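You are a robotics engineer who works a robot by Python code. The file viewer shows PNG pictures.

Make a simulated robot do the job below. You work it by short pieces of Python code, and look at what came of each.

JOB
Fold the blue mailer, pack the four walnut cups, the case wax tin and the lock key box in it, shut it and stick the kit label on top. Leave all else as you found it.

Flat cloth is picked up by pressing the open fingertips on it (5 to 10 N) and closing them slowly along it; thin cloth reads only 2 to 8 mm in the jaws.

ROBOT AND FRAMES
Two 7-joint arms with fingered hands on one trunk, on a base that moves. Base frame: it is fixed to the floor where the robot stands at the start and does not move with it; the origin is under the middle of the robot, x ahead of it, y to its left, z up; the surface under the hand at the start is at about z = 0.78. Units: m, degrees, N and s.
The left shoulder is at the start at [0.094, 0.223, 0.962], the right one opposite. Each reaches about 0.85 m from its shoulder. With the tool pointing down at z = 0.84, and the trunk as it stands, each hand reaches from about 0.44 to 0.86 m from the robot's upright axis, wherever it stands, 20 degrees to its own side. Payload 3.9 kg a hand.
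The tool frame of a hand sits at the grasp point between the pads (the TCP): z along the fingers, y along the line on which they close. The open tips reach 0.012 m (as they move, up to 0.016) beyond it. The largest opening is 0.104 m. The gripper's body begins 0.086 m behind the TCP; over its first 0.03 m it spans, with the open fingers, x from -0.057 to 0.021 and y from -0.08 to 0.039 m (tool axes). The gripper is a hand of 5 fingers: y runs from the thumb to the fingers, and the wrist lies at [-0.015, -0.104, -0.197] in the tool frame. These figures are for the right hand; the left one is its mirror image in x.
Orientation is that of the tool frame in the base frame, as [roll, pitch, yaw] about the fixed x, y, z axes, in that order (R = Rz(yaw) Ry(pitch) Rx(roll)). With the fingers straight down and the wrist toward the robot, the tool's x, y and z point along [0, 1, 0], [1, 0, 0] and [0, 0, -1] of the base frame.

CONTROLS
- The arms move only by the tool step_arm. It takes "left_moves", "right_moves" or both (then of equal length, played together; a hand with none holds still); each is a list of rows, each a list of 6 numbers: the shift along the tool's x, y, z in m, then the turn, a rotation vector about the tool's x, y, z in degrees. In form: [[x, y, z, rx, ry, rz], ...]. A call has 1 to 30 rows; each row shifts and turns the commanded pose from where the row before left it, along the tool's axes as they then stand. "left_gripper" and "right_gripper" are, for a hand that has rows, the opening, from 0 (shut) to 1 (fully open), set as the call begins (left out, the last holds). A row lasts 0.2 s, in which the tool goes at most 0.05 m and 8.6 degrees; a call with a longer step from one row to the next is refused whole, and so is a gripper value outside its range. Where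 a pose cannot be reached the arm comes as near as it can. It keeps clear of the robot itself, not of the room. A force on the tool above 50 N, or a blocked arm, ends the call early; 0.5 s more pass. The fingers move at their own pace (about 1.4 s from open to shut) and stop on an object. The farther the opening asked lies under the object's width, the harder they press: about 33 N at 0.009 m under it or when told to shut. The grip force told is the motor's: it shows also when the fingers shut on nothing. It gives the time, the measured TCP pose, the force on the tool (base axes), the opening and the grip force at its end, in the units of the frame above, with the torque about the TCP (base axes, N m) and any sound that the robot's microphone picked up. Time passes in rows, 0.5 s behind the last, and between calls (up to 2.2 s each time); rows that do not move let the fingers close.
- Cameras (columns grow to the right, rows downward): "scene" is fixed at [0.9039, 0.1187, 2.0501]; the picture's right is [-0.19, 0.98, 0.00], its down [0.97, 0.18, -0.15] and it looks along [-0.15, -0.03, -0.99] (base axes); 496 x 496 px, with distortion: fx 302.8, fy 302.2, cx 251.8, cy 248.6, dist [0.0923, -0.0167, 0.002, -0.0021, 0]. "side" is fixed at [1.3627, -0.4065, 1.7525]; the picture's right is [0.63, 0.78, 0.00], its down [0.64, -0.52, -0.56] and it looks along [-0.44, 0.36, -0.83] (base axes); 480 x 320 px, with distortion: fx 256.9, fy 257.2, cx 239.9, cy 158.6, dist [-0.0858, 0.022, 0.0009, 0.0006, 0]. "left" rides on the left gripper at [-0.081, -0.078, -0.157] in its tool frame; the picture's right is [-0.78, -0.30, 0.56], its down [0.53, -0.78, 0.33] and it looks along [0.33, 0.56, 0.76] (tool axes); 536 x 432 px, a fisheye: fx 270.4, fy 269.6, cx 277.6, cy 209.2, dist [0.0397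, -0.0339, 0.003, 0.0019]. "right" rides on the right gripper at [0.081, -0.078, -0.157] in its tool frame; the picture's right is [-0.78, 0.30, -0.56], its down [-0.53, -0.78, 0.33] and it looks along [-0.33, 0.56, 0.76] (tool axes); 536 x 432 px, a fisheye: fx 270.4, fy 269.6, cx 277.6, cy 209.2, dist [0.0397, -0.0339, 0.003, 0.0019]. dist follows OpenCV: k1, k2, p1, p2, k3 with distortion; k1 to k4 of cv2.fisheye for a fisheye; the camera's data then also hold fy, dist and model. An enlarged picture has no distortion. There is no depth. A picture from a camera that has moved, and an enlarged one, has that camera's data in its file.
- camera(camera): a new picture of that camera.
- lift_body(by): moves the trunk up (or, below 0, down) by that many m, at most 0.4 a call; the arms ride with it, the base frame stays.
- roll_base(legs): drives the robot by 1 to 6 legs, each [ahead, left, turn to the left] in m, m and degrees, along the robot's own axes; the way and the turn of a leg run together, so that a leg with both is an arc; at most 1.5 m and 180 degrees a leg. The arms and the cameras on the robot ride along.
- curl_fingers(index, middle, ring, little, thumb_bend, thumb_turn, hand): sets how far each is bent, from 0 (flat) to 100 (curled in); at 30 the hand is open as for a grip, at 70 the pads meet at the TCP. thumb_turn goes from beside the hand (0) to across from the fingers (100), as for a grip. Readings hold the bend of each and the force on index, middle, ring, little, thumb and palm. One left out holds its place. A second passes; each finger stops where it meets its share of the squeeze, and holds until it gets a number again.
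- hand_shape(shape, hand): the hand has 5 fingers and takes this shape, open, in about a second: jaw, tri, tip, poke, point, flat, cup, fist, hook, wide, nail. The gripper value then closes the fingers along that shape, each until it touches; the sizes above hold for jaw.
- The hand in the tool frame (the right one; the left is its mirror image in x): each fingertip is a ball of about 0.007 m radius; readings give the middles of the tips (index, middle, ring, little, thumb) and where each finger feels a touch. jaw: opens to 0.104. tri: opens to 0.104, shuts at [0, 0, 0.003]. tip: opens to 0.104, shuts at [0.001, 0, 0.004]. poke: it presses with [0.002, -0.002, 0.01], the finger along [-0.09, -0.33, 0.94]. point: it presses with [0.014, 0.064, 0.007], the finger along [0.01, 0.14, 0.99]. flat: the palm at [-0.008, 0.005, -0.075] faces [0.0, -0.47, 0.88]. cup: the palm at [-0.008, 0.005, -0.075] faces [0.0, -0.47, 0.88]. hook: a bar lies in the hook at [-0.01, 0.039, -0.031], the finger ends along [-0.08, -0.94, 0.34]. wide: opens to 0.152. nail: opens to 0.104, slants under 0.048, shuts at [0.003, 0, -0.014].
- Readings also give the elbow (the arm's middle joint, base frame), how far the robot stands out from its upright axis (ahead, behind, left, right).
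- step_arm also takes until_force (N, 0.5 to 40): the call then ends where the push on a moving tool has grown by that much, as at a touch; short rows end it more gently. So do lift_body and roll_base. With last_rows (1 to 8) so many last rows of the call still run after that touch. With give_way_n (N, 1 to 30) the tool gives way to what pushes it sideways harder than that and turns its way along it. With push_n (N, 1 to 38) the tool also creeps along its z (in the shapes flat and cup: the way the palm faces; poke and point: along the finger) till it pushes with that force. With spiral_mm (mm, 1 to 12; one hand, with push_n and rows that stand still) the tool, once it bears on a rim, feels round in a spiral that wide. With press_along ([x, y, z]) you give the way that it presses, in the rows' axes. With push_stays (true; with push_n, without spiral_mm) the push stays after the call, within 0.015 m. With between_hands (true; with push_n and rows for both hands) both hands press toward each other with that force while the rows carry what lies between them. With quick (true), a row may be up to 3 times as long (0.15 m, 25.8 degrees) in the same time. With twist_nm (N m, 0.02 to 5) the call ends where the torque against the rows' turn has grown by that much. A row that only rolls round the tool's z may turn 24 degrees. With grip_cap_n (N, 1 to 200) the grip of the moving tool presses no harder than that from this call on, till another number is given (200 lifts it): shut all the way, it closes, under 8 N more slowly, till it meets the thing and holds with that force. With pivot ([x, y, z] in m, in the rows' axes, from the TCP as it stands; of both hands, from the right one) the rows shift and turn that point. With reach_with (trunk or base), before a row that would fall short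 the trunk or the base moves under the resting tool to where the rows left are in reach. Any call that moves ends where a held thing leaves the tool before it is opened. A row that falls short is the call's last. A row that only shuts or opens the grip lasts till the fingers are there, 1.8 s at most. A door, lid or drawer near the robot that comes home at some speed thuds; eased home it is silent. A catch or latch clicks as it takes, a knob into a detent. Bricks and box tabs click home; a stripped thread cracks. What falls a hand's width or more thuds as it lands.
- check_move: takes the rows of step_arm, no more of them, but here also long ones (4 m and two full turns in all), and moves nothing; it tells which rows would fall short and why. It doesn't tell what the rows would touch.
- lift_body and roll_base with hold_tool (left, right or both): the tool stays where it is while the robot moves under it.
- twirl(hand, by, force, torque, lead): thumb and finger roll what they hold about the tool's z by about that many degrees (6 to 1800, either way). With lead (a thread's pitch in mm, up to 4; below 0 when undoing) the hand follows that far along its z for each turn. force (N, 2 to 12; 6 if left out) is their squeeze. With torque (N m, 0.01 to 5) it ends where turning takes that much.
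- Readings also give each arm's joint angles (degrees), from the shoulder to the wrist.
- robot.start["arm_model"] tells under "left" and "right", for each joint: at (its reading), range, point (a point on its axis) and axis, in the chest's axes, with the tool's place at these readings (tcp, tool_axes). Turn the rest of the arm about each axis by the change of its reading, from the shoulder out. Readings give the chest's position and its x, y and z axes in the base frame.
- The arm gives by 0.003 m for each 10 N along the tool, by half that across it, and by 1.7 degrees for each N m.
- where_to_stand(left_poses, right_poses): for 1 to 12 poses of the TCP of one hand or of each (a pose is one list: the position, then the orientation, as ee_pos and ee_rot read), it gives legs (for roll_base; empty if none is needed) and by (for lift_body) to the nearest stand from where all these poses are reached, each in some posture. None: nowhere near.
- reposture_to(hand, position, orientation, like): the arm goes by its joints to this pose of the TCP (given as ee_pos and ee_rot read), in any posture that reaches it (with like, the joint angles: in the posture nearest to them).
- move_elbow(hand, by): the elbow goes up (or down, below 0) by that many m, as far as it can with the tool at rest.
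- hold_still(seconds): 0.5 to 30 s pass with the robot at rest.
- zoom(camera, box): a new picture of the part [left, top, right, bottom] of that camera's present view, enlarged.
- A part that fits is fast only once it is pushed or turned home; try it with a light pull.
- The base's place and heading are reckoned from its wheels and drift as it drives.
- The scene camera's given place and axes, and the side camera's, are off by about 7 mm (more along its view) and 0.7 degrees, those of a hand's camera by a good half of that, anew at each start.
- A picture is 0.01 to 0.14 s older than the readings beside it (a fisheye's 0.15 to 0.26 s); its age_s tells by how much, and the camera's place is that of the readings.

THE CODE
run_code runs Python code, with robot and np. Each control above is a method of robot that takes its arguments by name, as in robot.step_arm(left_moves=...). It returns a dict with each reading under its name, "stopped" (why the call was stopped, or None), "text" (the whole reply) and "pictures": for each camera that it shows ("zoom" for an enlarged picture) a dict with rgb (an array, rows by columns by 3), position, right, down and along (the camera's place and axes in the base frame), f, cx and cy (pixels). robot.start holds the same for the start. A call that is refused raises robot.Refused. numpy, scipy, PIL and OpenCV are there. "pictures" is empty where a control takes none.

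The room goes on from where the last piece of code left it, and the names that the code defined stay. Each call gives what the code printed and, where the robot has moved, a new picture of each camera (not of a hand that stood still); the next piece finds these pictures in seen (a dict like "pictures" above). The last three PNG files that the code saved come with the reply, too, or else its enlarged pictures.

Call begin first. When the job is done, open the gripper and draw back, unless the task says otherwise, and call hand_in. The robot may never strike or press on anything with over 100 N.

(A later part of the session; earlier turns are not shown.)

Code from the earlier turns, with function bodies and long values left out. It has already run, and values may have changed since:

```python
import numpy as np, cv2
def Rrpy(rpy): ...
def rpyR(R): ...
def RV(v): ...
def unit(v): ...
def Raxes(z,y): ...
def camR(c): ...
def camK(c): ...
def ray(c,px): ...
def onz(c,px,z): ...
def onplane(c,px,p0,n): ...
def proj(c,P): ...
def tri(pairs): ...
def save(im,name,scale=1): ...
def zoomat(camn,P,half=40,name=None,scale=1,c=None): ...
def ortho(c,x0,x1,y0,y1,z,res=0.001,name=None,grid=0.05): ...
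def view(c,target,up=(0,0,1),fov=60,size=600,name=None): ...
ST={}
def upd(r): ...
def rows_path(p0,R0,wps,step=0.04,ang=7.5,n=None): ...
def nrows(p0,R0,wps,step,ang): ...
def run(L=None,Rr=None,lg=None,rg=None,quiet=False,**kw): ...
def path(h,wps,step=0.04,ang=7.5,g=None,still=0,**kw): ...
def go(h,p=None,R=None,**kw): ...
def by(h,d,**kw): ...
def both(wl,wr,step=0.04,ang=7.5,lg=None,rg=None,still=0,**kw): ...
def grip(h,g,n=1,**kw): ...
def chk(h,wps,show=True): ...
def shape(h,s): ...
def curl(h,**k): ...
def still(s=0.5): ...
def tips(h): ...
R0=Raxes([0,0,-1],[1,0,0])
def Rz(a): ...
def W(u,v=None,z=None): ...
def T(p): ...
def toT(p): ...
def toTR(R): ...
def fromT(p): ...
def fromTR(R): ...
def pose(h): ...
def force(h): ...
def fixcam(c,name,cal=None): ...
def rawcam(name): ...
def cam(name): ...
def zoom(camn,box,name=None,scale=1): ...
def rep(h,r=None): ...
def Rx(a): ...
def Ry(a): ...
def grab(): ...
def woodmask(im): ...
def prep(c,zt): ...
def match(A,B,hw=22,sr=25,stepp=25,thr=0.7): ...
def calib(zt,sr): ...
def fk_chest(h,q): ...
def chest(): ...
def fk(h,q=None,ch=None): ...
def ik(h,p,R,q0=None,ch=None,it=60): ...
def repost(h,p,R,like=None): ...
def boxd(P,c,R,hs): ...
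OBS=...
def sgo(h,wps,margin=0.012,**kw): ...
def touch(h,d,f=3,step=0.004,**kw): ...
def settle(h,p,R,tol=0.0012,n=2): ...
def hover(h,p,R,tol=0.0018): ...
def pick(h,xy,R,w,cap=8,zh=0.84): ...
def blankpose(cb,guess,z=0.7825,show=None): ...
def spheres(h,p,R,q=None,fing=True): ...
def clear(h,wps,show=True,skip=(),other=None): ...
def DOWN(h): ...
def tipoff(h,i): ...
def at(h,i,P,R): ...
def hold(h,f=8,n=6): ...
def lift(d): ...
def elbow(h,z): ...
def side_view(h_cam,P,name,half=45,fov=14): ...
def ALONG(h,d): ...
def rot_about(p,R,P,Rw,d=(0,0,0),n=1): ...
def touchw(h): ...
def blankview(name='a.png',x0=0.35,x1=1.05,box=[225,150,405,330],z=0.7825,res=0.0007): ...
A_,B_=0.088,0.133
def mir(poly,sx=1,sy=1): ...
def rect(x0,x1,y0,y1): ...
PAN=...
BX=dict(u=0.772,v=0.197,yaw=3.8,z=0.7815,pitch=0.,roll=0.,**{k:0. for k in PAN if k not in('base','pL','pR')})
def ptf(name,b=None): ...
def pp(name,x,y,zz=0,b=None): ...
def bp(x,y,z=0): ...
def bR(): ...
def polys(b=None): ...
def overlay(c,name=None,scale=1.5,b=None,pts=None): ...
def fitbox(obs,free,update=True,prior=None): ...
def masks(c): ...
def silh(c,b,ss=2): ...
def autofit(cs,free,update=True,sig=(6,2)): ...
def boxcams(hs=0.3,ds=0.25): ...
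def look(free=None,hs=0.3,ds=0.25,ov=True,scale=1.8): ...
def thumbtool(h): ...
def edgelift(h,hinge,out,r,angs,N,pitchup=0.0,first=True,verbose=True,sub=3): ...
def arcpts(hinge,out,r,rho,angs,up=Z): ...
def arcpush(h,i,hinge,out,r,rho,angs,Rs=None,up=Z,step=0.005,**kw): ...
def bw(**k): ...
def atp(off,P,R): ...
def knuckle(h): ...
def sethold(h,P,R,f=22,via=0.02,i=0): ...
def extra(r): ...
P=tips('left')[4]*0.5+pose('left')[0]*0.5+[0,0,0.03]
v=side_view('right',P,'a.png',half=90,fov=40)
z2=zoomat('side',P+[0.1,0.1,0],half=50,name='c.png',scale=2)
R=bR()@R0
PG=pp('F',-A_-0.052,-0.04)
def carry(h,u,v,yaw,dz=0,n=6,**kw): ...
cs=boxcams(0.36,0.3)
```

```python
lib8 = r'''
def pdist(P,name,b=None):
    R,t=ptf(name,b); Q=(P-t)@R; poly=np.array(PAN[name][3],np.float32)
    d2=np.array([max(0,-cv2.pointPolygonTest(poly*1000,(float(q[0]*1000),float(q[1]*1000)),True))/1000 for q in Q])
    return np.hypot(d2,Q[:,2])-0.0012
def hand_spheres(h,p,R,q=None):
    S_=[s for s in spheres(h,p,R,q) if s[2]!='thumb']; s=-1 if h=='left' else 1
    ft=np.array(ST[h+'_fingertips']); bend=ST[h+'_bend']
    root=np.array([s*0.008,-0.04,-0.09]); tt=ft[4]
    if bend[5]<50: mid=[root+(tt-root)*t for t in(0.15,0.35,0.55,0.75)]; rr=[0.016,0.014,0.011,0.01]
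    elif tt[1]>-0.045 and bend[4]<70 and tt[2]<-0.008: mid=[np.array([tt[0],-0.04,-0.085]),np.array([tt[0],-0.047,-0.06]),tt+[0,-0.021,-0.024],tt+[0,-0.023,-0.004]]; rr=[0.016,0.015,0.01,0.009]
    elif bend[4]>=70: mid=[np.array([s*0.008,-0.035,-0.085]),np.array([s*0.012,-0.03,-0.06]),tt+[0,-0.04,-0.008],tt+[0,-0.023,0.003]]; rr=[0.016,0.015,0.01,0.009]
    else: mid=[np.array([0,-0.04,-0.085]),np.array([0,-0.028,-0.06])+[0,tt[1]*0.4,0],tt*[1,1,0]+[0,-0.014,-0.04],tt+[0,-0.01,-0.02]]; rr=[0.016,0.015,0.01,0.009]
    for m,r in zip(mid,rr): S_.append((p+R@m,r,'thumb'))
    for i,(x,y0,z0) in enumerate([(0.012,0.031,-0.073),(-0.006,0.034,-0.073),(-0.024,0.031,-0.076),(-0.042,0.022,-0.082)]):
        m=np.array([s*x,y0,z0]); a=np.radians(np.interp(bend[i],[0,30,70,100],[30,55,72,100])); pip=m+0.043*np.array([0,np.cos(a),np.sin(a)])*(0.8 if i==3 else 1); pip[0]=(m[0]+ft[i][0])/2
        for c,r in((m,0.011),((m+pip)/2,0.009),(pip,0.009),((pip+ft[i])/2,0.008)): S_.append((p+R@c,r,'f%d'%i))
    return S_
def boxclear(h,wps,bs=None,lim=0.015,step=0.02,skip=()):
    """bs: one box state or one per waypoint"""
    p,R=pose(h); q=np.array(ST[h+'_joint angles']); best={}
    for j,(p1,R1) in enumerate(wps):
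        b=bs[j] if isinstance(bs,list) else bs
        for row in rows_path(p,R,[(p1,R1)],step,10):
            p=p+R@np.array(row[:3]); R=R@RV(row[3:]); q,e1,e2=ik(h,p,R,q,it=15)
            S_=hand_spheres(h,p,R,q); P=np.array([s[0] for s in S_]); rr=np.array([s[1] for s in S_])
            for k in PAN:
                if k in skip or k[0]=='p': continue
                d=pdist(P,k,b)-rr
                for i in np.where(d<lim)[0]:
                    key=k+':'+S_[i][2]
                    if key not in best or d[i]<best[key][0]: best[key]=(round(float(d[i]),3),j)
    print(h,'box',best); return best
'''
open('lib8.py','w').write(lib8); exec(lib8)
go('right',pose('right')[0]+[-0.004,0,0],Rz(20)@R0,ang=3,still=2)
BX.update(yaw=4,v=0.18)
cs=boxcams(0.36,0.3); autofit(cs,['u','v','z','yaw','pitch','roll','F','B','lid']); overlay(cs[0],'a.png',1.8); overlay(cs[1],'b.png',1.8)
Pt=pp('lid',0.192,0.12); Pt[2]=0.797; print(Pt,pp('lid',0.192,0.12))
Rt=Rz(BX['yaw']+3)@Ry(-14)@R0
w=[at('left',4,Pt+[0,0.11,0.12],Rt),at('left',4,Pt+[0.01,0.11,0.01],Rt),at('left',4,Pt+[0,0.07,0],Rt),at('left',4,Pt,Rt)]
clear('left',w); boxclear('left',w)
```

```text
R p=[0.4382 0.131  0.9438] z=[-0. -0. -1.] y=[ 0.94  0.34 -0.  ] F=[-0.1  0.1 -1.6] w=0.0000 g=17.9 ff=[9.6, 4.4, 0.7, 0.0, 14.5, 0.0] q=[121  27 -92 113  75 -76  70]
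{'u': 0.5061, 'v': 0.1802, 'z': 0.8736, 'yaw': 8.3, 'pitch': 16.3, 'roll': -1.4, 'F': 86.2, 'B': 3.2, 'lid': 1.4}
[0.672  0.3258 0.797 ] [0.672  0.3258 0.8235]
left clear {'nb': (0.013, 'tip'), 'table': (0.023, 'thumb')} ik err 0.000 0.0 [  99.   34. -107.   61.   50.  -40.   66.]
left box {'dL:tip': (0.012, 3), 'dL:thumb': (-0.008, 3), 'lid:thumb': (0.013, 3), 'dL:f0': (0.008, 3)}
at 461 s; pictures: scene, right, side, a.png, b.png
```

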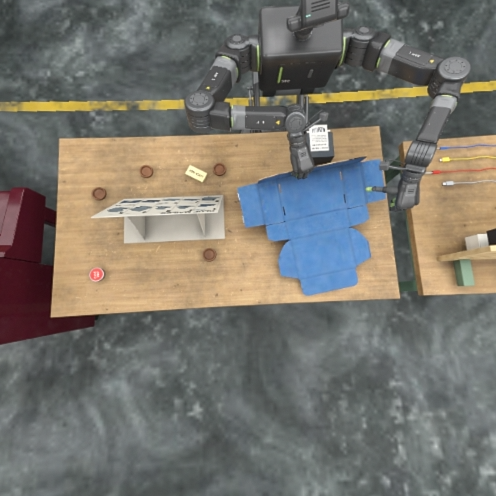

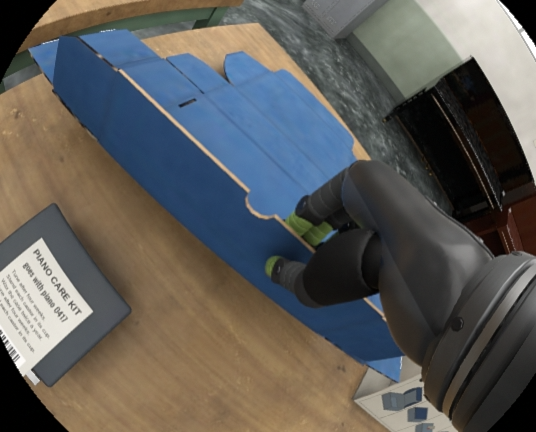

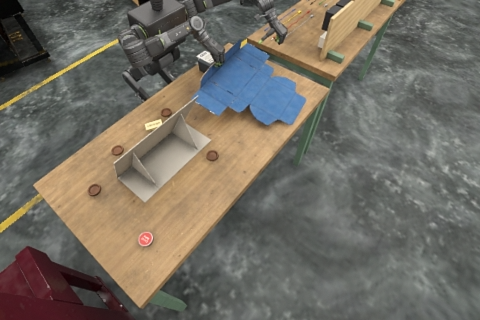

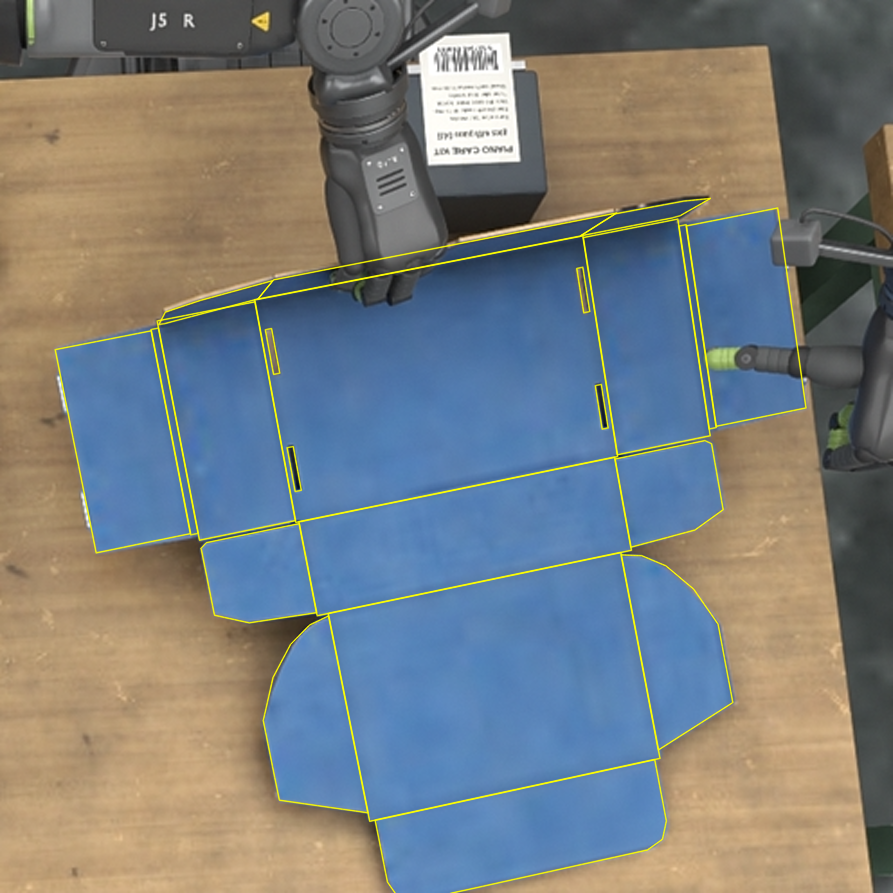

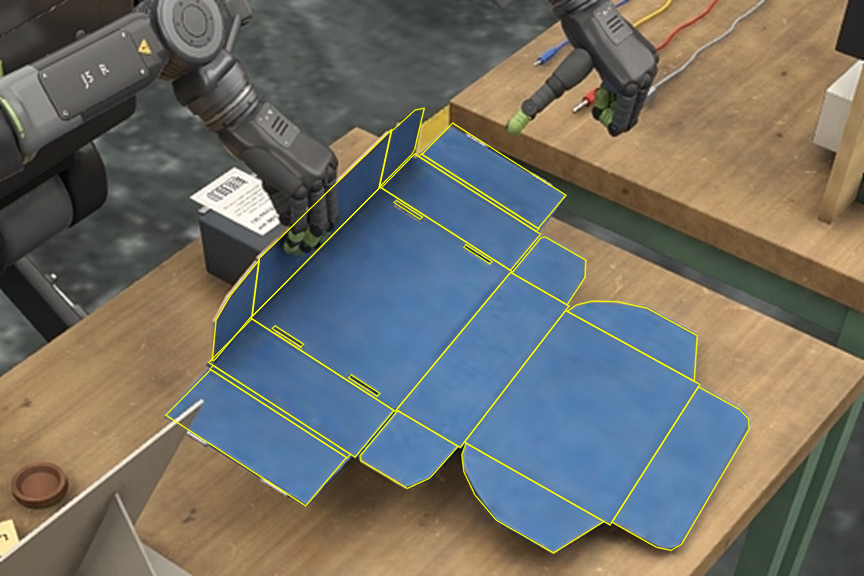

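```python
Pt=pp('lid',0.197,0.122); Pt[2]=0.797
w=[at('left',4,Pt+[0,0.09,0.13],Rt),at('left',4,Pt+[0.0,0.085,0.01],Rt),at('left',4,Pt+[-0.008,0.06,0],Rt)]
sgo('left',w,step=0.02,still=1)
go('left',*at('left',4,Pt,Rt),step=0.006,until_force=4); print(tips('left')[4],touchw('left'))
go('right',[0.44,0.131,0.845],None,step=0.01)
touch('right',[0,0,-0.014],f=2.5,step=0.002); print(tips('left')[4],touchw('left'),force('left'))
BX.update(z=0.785,pitch=-2,roll=0,B=10,lid=0,F=94,u=0.512)
cs=boxcams(0.36,0.3); autofit(cs,['u','v','z','yaw','pitch','roll','F','B','lid','dL']); overlay(cs[0],'a.png',1.8); overlay(cs[1],'b.png',1.8)
```

```text
left clear {'nb': (0.032, 'tip'), 'table': (0.023, 'thumb')} ik err 0.000 0.0 [  99.   39. -108.   58.   56.  -34.   58.]
L p=[0.7128 0.4898 0.7641] z=[ 0.24  0.05 -0.97] y=[0.95 0.2  0.24] F=[-0.3  0.2 -0.8] w=0.0855 g=0.0 ff=[0.1, 0.1, 0.1, 0.0, 0.0, 0.0] q=[  99   39 -107   60   54  -35   59]
L p=[0.7195 0.4298 0.7664] z=[ 0.24  0.05 -0.97] y=[0.95 0.18 0.24] F=[ 0.  -0.3  0.2] w=0.0855 g=0.1 ff=[0.1, 0.1, 0.0, 0.0, 0.1, 0.0] q=[  99   34 -105   61   50  -40   65]
[0.6736 0.3275 0.7971] [array([0.7333, 0.4287, 0.7572]), None, None, None, None]
R p=[0.4381 0.1311 0.8433] z=[-0. -0. -1.] y=[ 0.94  0.34 -0.  ] F=[ 0.1 -0.8 -0.3] w=0.0000 g=17.9 ff=[11.2, 2.7, 0.0, 0.0, 14.1, 0.0] q=[111  27 -99 116  60 -71  77]
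   STOPPED: stopped in row 7 (right hand): the force on the tool changed by as much as was asked; the commanded pose now lies on the row's line, as far along as the tool got
R p=[0.4382 0.1327 0.8324] z=[-0. -0. -1.] y=[ 0.94  0.34 -0.  ] F=[-0.8 -0.2  0.7] w=0.0000 g=17.9 ff=[10.9, 3.3, 0.1, 0.0, 14.4, 0.0] q=[109  27 -99 116  58 -71  78]
[0.6851 0.3299 0.7973] [None, None, None, None, array([0.685 , 0.3344, 0.8081])] [-0.3716  0.6016 -0.8   ]
{'u': 0.5199, 'v': 0.1783, 'z': 0.7931, 'yaw': 4.2, 'pitch': -4.2, 'roll': 0.1, 'F': 97.5, 'B': 2.0, 'lid': -0.1, 'dL': 2.0}
at 472 s; pictures: scene, right, left, side, a.png, b.png
```

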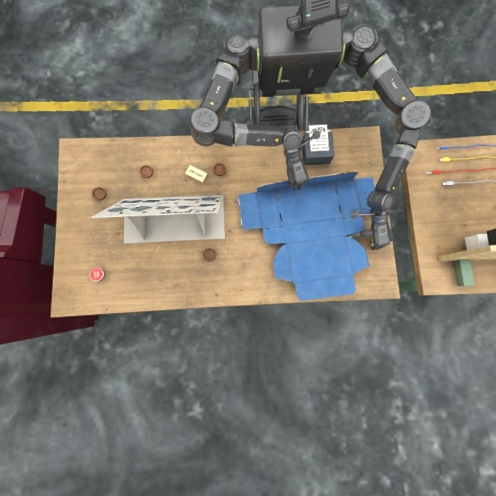

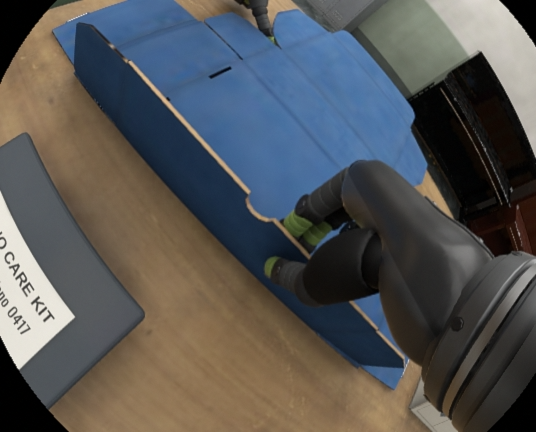

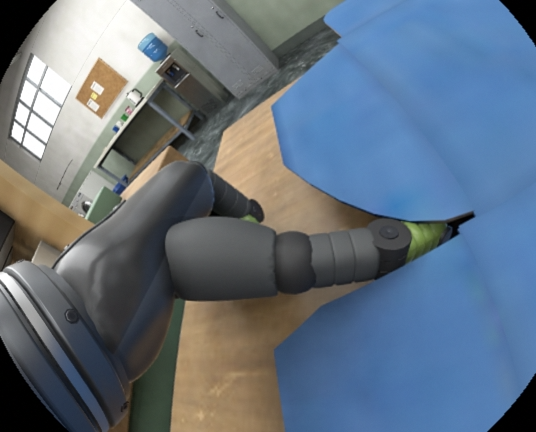

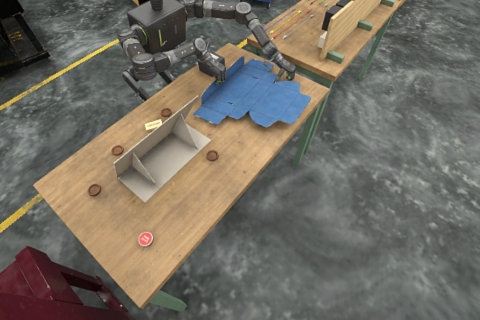

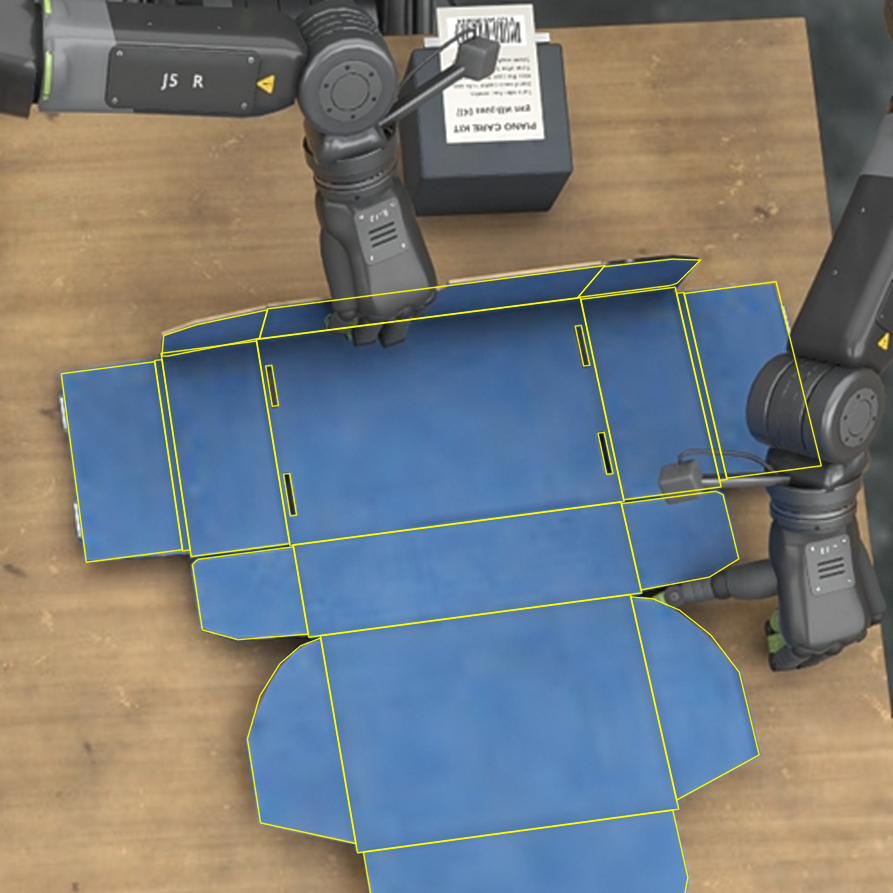

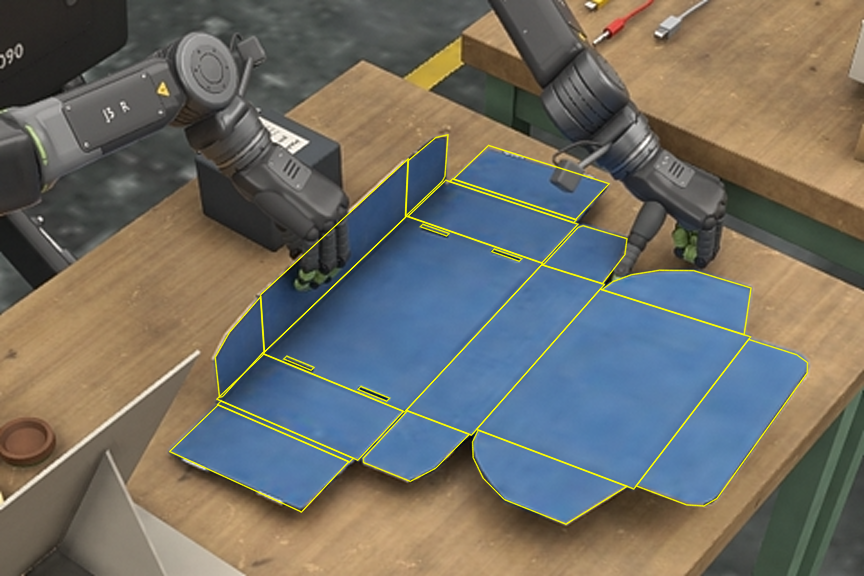

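```python
by('left',bR()@[0,-0.02,-0.002],step=0.003,until_force=5); print(tips('left')[4],touchw('left'),ST['left_bend'])
grip('right',0.4,grip_cap_n=200,quiet=True)
by('right',[0,0,0.08],step=0.02,quiet=True)
shape('right','poke')
cs=boxcams(0.36,0.3); autofit(cs,['u','v','z','yaw','pitch','roll','F','B','lid','dL'])
Rhr=Rz(30)@Ry(-8)@R0; PH=bp(-0.025,0.0); print(PH)
w=[at('right',0,PH+[0,0,0.11],Rhr),at('right',0,PH+[0,0,0.025],Rhr)]
boxclear('right',w+[at('right',0,PH+[0,0,0.0],Rhr)])
sgo('right',w,still=1)
by('right',[0,0,0.7885-tips('right')[0][2]],step=0.003,until_force=10); hold('right',24,n=8); print(tips('right')[0])
print(tips('left')[4],touchw('left'),force('left'),ST['left_bend'])
BX.update(z=0.7815,pitch=0,roll=0,B=15)
cs=look(['u','v','yaw','F','B','lid','dL'],0.36,0.3)
```

```text
L p=[0.7217 0.4115 0.7643] z=[ 0.23  0.05 -0.97] y=[0.95 0.19 0.24] F=[ 2.1  2.4 -1.1] w=0.0808 g=2.7 ff=[0.0, 0.1, 0.1, 0.0, 5.1, 0.1] q=[  98   32 -105   60   48  -41   66]
[0.6901 0.3104 0.7948] [None, None, None, None, array([0.6733, 0.3272, 0.8074])] [100.0, 100.0, 100.0, 100.0, 35.0, 29.0]
{'u': 0.5097, 'v': 0.1655, 'z': 0.7955, 'yaw': 0.8, 'pitch': 1.1, 'roll': 3.3, 'F': 97.8, 'B': -0.6, 'lid': 1.3, 'dL': 4.3}
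[0.4847 0.1651 0.796 ]
right box {'F:thumb': (-0.009, 2), 'base:tip': (-0.009, 2), 'base:f0': (0.012, 2), 'F:palm': (0.015, 2)}
right clear {} ik err 0.000 0.0 [105.  26. -99. 110.  50. -59.  68.]
R p=[0.4804 0.1615 0.8255] z=[ 0.12  0.07 -0.99] y=[0.86 0.5  0.14] F=[-0.3 -0.  -1. ] w=0.0000 g=0.0 ff=[0.0, 0.0, 0.0, 0.0, 0.1, 0.1] q=[104  26 -99 109  49 -59  68]
R p=[0.4805 0.1612 0.7928] z=[ 0.12  0.07 -0.99] y=[0.86 0.5  0.14] F=[1.2 0.4 2.9] w=0.0000 g=0.0 ff=[2.9, 0.1, 0.0, 0.0, 0.3, 0.0] q=[ 100   25 -101  108   44  -57   70]
R p=[0.4817 0.1619 0.7922] z=[ 0.13  0.08 -0.99] y=[0.86 0.49 0.15] F=[-0.4 -2.6 22.4] w=0.0000 g=0.1 ff=[22.9, 0.1, 0.1, 0.0, 0.1, 0.1] q=[  99   26 -100  108   42  -56   70]
[0.4781 0.1623 0.7897]
[0.6846 0.31   0.7909] [None, None, None, None, array([0.6859, 0.3125, 0.8068])] [-0.1433 -0.1716 -0.4   ] [100.0, 100.0, 100.0, 100.0, 36.0, 33.0]
{'u': 0.512, 'v': 0.16, 'yaw': -0.6, 'F': 88.9, 'B': -0.6, 'lid': 0.9, 'dL': 0.4}
at 488 s; pictures: scene, right, left, side, a.png, b.png
```

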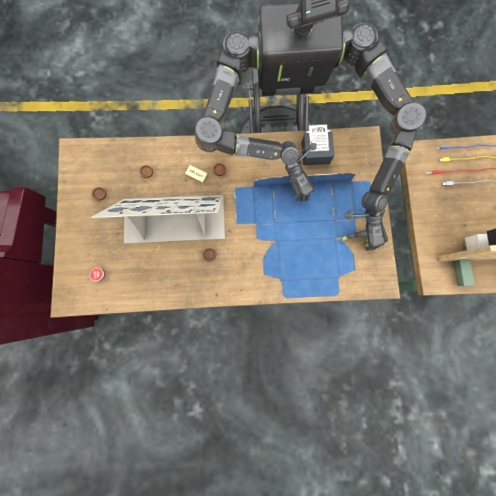

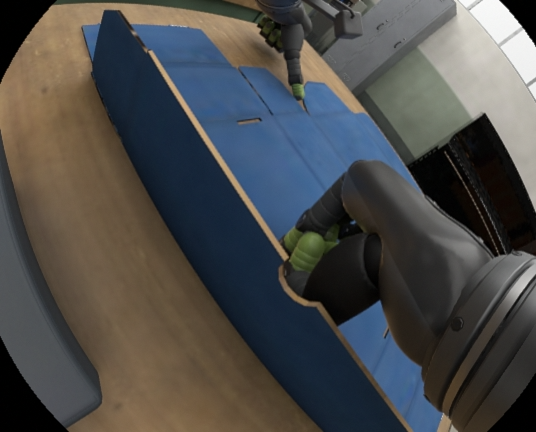

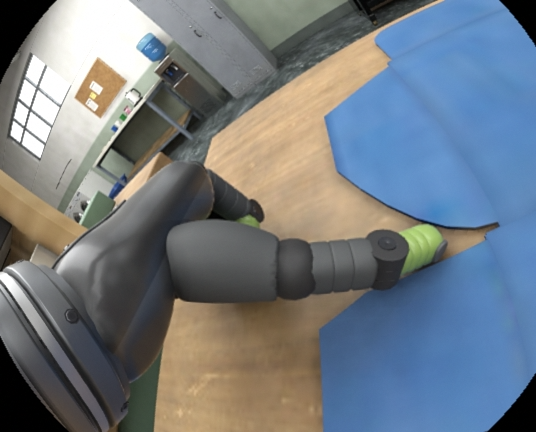

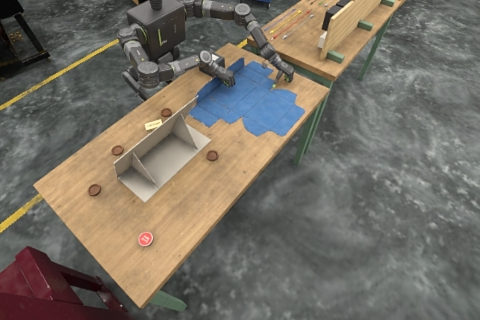

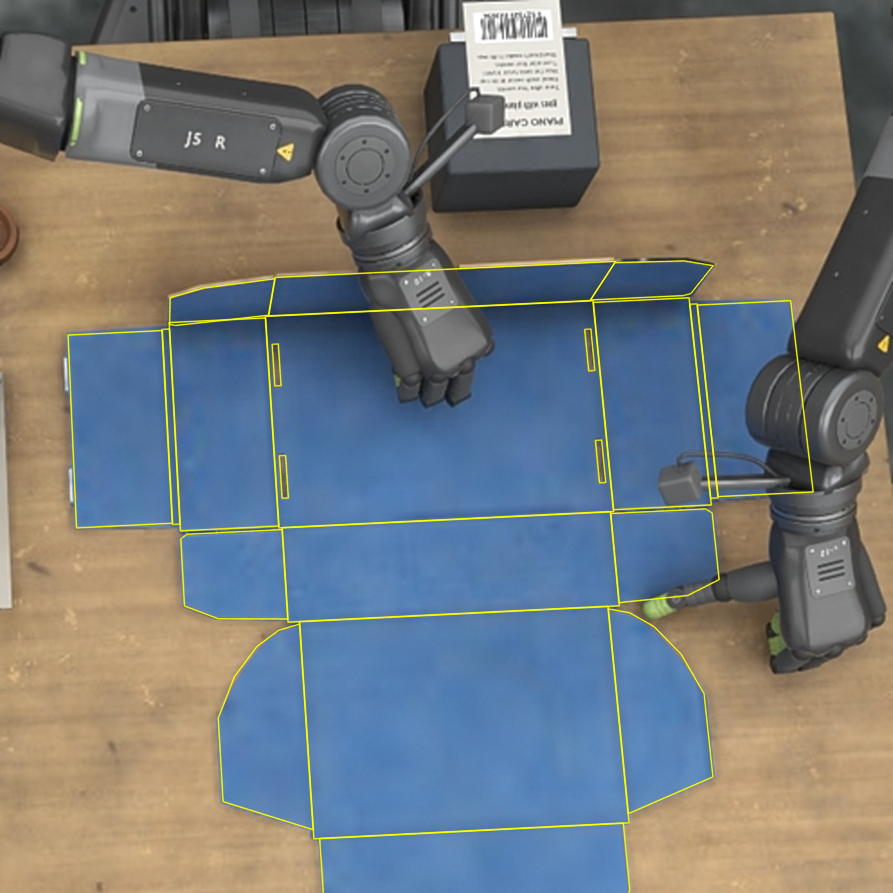

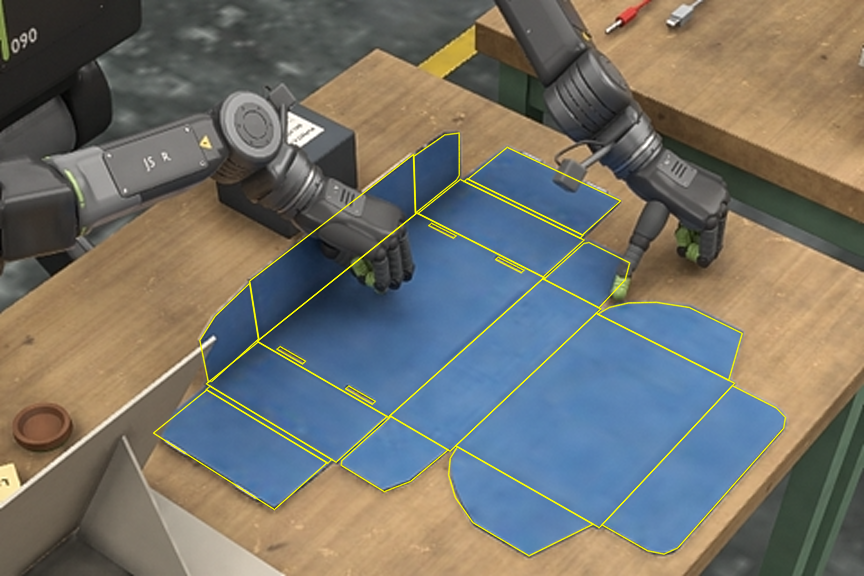

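```python
by('left',[0,0.01,0.012],step=0.004,quiet=True)
sgo('left',[(pose('left')[0]+[0.0,0.07,0.04],Rt),([0.70,0.49,0.90],Rt)],step=0.02,quiet=True)
curl('left',thumb_turn=22,thumb_bend=20); print(ST['left_fingertips'][4],ST['left_bend'])
by('right',[0,0,0.010],step=0.002,quiet=True); by('right',[0.01,0,0.11],step=0.015,quiet=True)
shape('right','jaw')
cs=boxcams(0.36,0.3); autofit(cs,['u','v','yaw','F'])
R=Rz(BX['yaw']-4)@R0; PG=pp('F',-A_-0.05,-0.025)
sgo('right',[(PG+[0,0,0.07],R),(PG,R)],g=0.4,still=2,quiet=True)
grip('right',0.0,grip_cap_n=20)
P_down=pose('right')[0].copy()
path('right',[(P_down+[0.0,0.01,0.04],Rz(2)@R0),(P_down+[0.003,0.02,0.125],Rz(14)@R0)],step=0.012,ang=2,still=2)
BX.update(pitch=17,z=0.7815+0.10,u=0.505,v=0.19,B=3,lid=2,F=85,yaw=8)
cs=boxcams(0.36,0.3); autofit(cs,['u','v','z','yaw','pitch','roll','F','B','lid']); overlay(cs[0],'a.png',1.8); overlay(cs[1],'b.png',1.8)
Pt=pp('lid',0.23,0.118); print(Pt,pp('dL',0.23,0.186)); Pt[2]=0.80
Rt=Rz(BX['yaw']+6)@Ry(-17)@R0
w=[at('left',4,Pt+[0,0.09,0.13],Rt),at('left',4,Pt+[0.0,0.09,0.01],Rt),at('left',4,Pt+[-0.008,0.06,0],Rt),at('left',4,Pt,Rt)]
clear('left',w); boxclear('left',w); print(min((s[0][2]-s[1],s[2]) for s in hand_spheres('left',*w[-1])))
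```

```text
left clear {'table': (0.034, 'thumb')} ik err 0.000 0.0 [ 110.   43. -102.   65.   64.  -47.   47.]
[-0.0983, -0.0502, -0.056] [100.0, 100.0, 100.0, 100.0, 21.0, 22.0]
{'u': 0.5119, 'v': 0.1597, 'yaw': -0.6, 'F': 89.2}
right clear {'disp': (0.026, 'tip')} ik err 0.000 0.0 [ 109.   18. -100.  115.   58.  -88.  104.]
R p=[0.4222 0.1365 0.8331] z=[ 0. -0. -1.] y=[ 1.   -0.08  0.  ] F=[-0.1  0.2 -0.7] w=0.0000 g=20.2 ff=[8.2, 3.0, 1.2, 1.7, 14.0, 0.1] q=[ 109   18 -100  115   58  -89  104]
R p=[0.4241 0.1558 0.9567] z=[-0.  0. -1.] y=[ 0.97  0.24 -0.  ] F=[ 0.3 -0.3  0. ] w=0.0000 g=20.3 ff=[13.1, 4.0, 0.9, 0.2, 18.2, 0.0] q=[120  21 -88 111  74 -84  79]
{'u': 0.4956, 'v': 0.1845, 'z': 0.8848, 'yaw': 3.3, 'pitch': 17.7, 'roll': -1.1, 'F': 86.6, 'B': 1.3, 'lid': 3.7}
[0.709  0.3149 0.8199] [0.7048 0.3828 0.8191]
left clear {'nb': (0.033, 'palm'), 'table': (0.015, 'thumb')} ik err 0.000 0.0 [  94.   26. -103.   45.   53.  -32.   57.]
left box {'dL:tip': (0.005, 2), 'iL:wrist': (0.013, 2), 'dL:thumb': (-0.013, 3), 'lid:tip': (0.01, 3), 'eBL:wrist': (0.011, 3), 'lid:thumb': (0.011, 3), 'eFL:fore': (0.014, 3), 'sL:wrist': (0.013, 3)}
(np.float64(0.788318278754281), 'f0')
at 506 s; pictures: scene, right, left, side, a.png, b.png
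```

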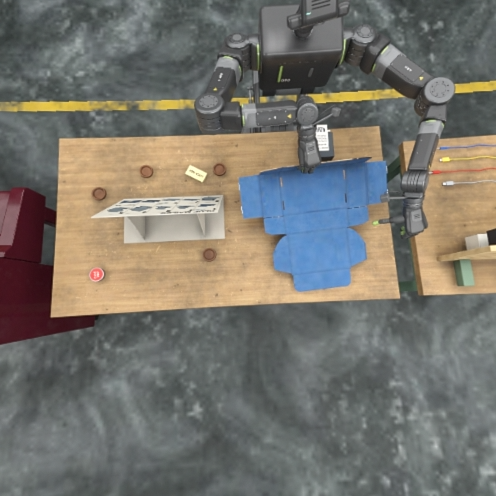

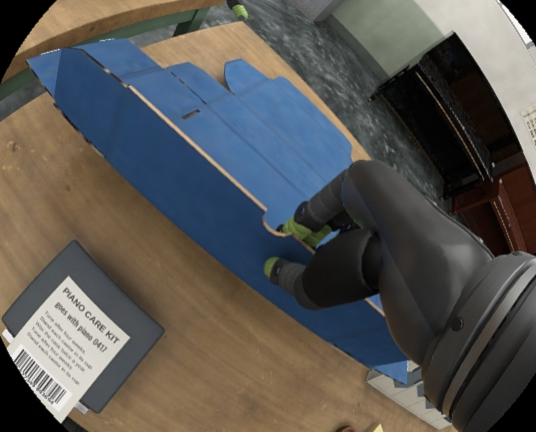

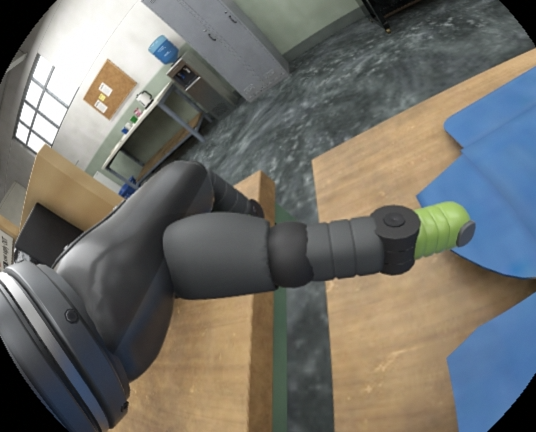

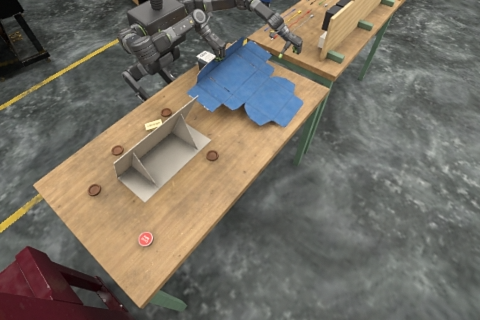

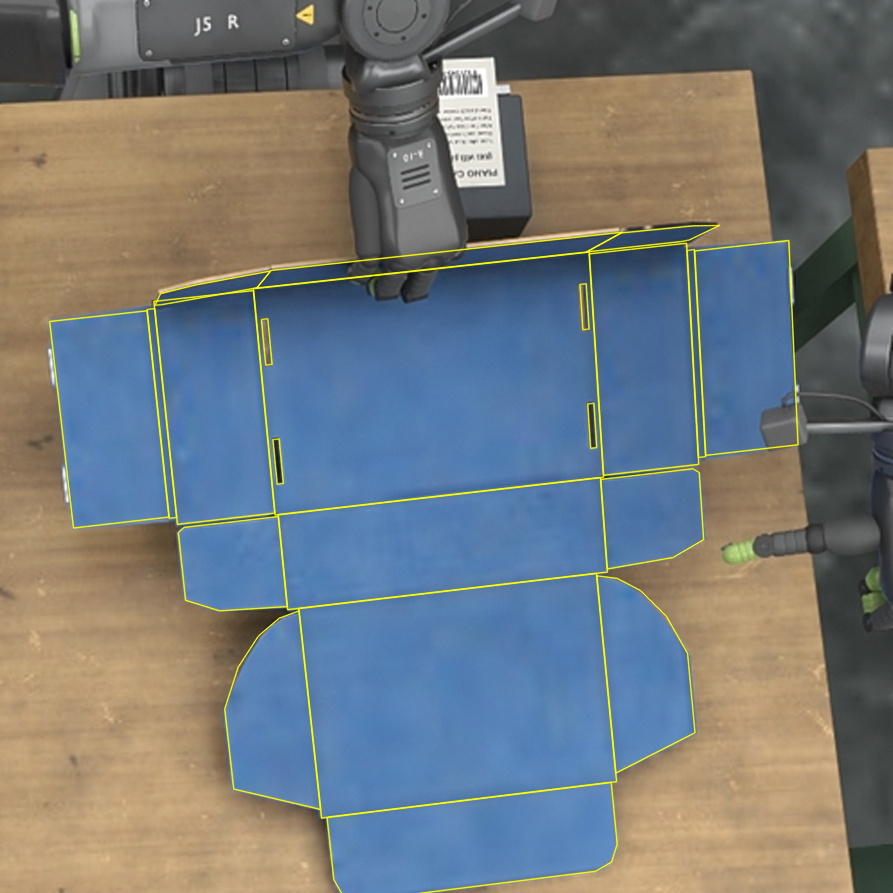

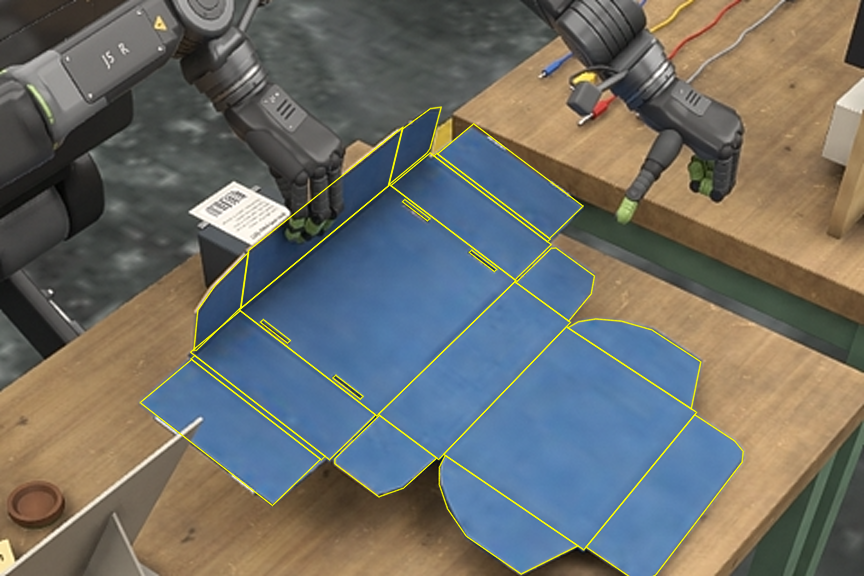

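```python
Pt=pp('lid',0.243,0.122); Pt[2]=0.797
w=[at('left',4,Pt+[0,0.09,0.10],Rt),at('left',4,Pt+[0.0,0.09,0.008],Rt),at('left',4,Pt+[-0.003,0.07,0],Rt)]
sgo('left',w,step=0.02,still=1)
go('left',*at('left',4,Pt,Rt),step=0.006,until_force=4); print(tips('left')[4],touchw('left'),ST['left_bend'])
path('right',[(pose('right')[0]*[1,1,0]+[0,0,0.845],None)],step=0.01)
touch('right',[0,0,-0.014],f=2.5,step=0.002); print(tips('left')[4],touchw('left'),force('left'),ST['left_bend'])
BX.update(z=0.79,pitch=-3,roll=0,B=3,lid=0,F=94,u=0.512)
cs=boxcams(0.36,0.3); autofit(cs,['u','v','z','yaw','pitch','roll','F','B','lid','dL']); overlay(cs[0],'a.png',1.8); overlay(cs[1],'b.png',1.8)
```

```text
left clear {'nb': (0.026, 'palm'), 'table': (0.012, 'thumb')} ik err 0.000 0.0 [ 92.  26. -99.  30.  73. -25.  30.]
Traceback (most recent call last):
  File "code72", line 4, in <module>
    sgo('left',w,step=0.02,still=1)
    ~~~^^^^^^^^^^^^^^^^^^^^^^^^^^^^
AssertionError: too close
at 506 s; pictures: none, as the robot has not moved
```

```python
sgo('left',w,step=0.02,still=1,margin=0.005)
go('left',*at('left',4,Pt,Rt),step=0.006,until_force=4); print(tips('left')[4],touchw('left'),ST['left_bend'])
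path('right',[(pose('right')[0]*[1,1,0]+[0,0,0.845],None)],step=0.01)
touch('right',[0,0,-0.014],f=2.5,step=0.002); print(tips('left')[4],touchw('left'),force('left'),ST['left_bend'])
BX.update(z=0.79,pitch=-3,roll=0,B=3,lid=0,F=94,u=0.512)
cs=boxcams(0.36,0.3); autofit(cs,['u','v','z','yaw','pitch','roll','F','B','lid','dL']); overlay(cs[0],'a.png',1.8); overlay(cs[1],'b.png',1.8)
```

```text
left clear {'nb': (0.026, 'palm'), 'table': (0.012, 'thumb')} ik err 0.000 0.0 [ 92.  26. -99.  30.  73. -25.  30.]
L p=[0.7667 0.4994 0.7589] z=[ 0.29  0.04 -0.96] y=[0.94 0.16 0.29] F=[ 0.6 -0.2 -0.5] w=0.0883 g=0.1 ff=[0.1, 0.0, 0.0, 0.0, 0.0, 0.0] q=[  92   27 -101   32   72  -25   32]
L p=[0.7699 0.4239 0.7594] z=[ 0.29  0.04 -0.96] y=[0.94 0.15 0.29] F=[ 0.1  1.  -0.8] w=0.0888 g=0.3 ff=[0.1, 0.0, 0.0, 0.1, 0.6, 0.0] q=[  94   23 -103   38   58  -30   51]
[0.72   0.3163 0.8   ] [None, None, None, None, array([0.7218, 0.3549, 0.8255])] [100.0, 100.0, 100.0, 100.0, 1.0, 21.0]
R p=[0.4273 0.1562 0.845 ] z=[-0.01  0.01 -1.  ] y=[ 0.97  0.24 -0.  ] F=[ 0.3 -0.7  0.2] w=0.0000 g=19.8 ff=[17.2, 1.6, 0.1, 0.0, 18.9, 0.0] q=[109  21 -97 115  58 -78  86]
   STOPPED: stopped in row 7 (right hand): the force on the tool changed by as much as was asked; the commanded pose now lies on the row's line, as far along as the tool got
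R p=[0.4266 0.1568 0.8338] z=[-0.  0. -1.] y=[ 0.97  0.24 -0.  ] F=[0.6 0.6 2.1] w=0.0000 g=20.9 ff=[16.4, 1.4, 0.1, 0.0, 17.7, 0.1] q=[108  20 -98 115  56 -78  87]
[0.7195 0.3164 0.7983] [None, None, None, None, array([0.7193, 0.3562, 0.8253])] [-0.0743  0.1203 -0.2   ] [100.0, 100.0, 100.0, 100.0, 0.0, 22.0]
{'u': 0.5068, 'v': 0.1817, 'z': 0.7946, 'yaw': -0.3, 'pitch': -5.7, 'roll': 0.1, 'F': 102.1, 'B': 1.8, 'lid': 2.5, 'dL': 7.1}
at 518 s; pictures: scene, right, left, side, a.png, b.png
```

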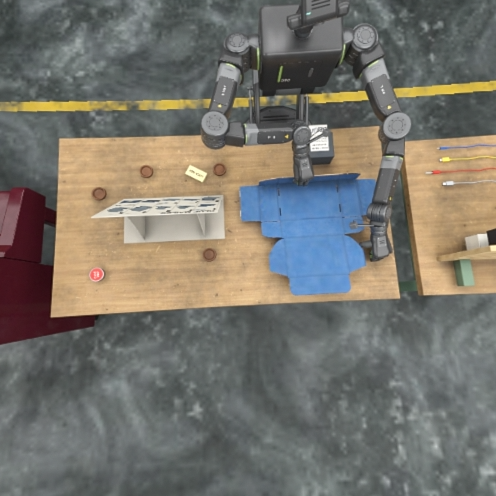

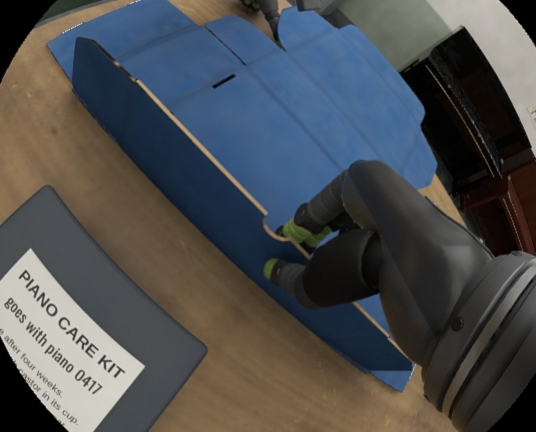

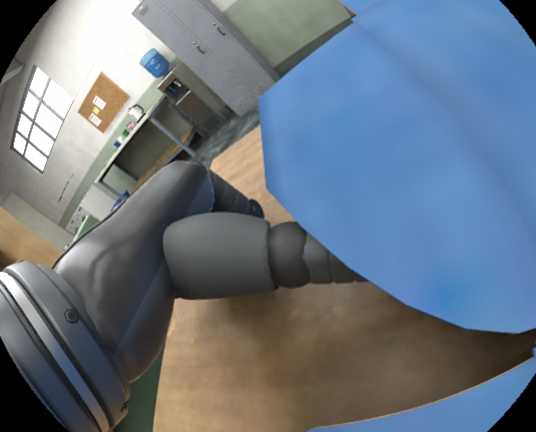

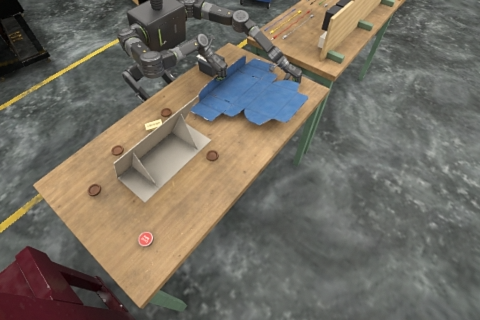

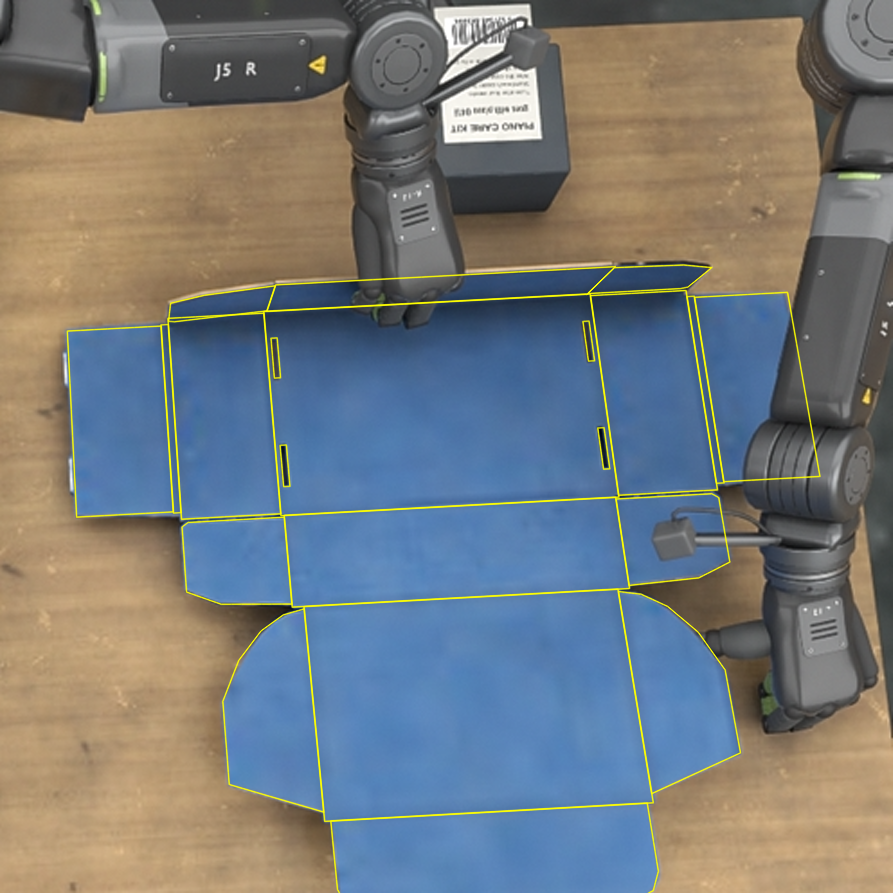

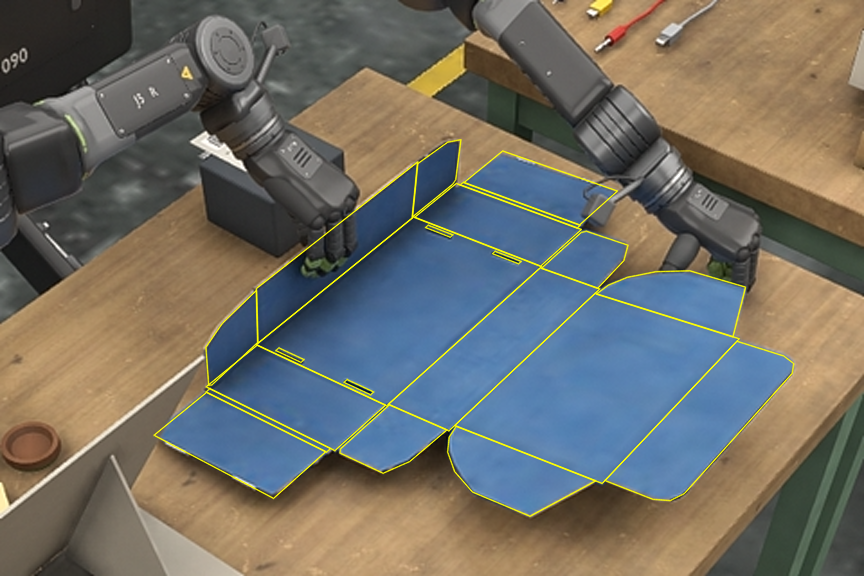

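```python
by('left',[0.004,-0.008,0],step=0.003,until_force=4,quiet=True)
grip('right',0.4,grip_cap_n=200,quiet=True)
by('right',[0,0,0.08],step=0.02,quiet=True)
shape('right','poke')
cs=boxcams(0.36,0.3); autofit(cs,['u','v','z','yaw','pitch','roll','F','B','lid','dL'])
Rhr=Rz(35)@Ry(-8)@R0; PH=bp(-0.012,0.02); print(PH)
w=[at('right',0,PH+[0,0,0.11],Rhr),at('right',0,PH+[0,0,0.025],Rhr)]
boxclear('right',w+[at('right',0,PH+[0,0,0.0],Rhr)])
sgo('right',w,still=1)
by('right',[0,0,0.7885-tips('right')[0][2]],step=0.003,until_force=10); hold('right',25,n=8); print(tips('right')[0])
print(tips('left')[4],touchw('left'),force('left'),ST['left_bend'])
BX.update(z=0.7815,pitch=0,roll=0,B=12,F=90)
cs=look(['u','v','yaw','F','B','lid','dL'],0.36,0.3)
```

```text
{'u': 0.5071, 'v': 0.1771, 'z': 0.8054, 'yaw': -1.3, 'pitch': -0.7, 'roll': 5.0, 'F': 98.2, 'B': -1.9, 'lid': 3.9, 'dL': 8.3}
[0.4955 0.1973 0.807 ]
right box {'F:thumb': (0.007, 2), 'base:tip': (-0.009, 2), 'base:f0': (0.01, 2)}
right clear {} ik err 0.000 0.0 [103.  21. -96. 102.  53. -56.  59.]
R p=[0.4901 0.1951 0.8357] z=[ 0.11  0.08 -0.99] y=[0.81 0.57 0.14] F=[-0.8 -0.   0.4] w=0.0000 g=0.0 ff=[0.0, 0.0, 0.0, 0.0, 0.0, 0.0] q=[103  21 -96 103  53 -57  60]
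R p=[0.4934 0.1916 0.798 ] z=[ 0.12  0.08 -0.99] y=[0.81 0.57 0.14] F=[-0.3  0.9  5.8] w=0.0000 g=0.2 ff=[5.6, 0.0, 0.1, 0.1, 0.0, 0.1] q=[ 98  21 -97 102  47 -55  61]
R p=[0.496  0.1935 0.7928] z=[ 0.13  0.1  -0.99] y=[0.81 0.57 0.16] F=[ 0.9 -0.2 23.8] w=0.0000 g=0.0 ff=[23.5, 0.2, 0.0, 0.0, 0.1, 0.0] q=[ 97  21 -97 101  46 -54  62]
[0.4921 0.1953 0.7896]
[0.7219 0.3095 0.7959] [None, None, None, None, array([0.719 , 0.3456, 0.8221])] [ 0.046   0.1946 -1.2   ] [100.0, 100.0, 100.0, 100.0, 0.0, 23.0]
{'u': 0.5075, 'v': 0.1781, 'yaw': -1.7, 'F': 97.7, 'B': 10.8, 'lid': 3.1, 'dL': 19.9}
at 531 s; pictures: scene, right, left, side, a.png, b.png
```

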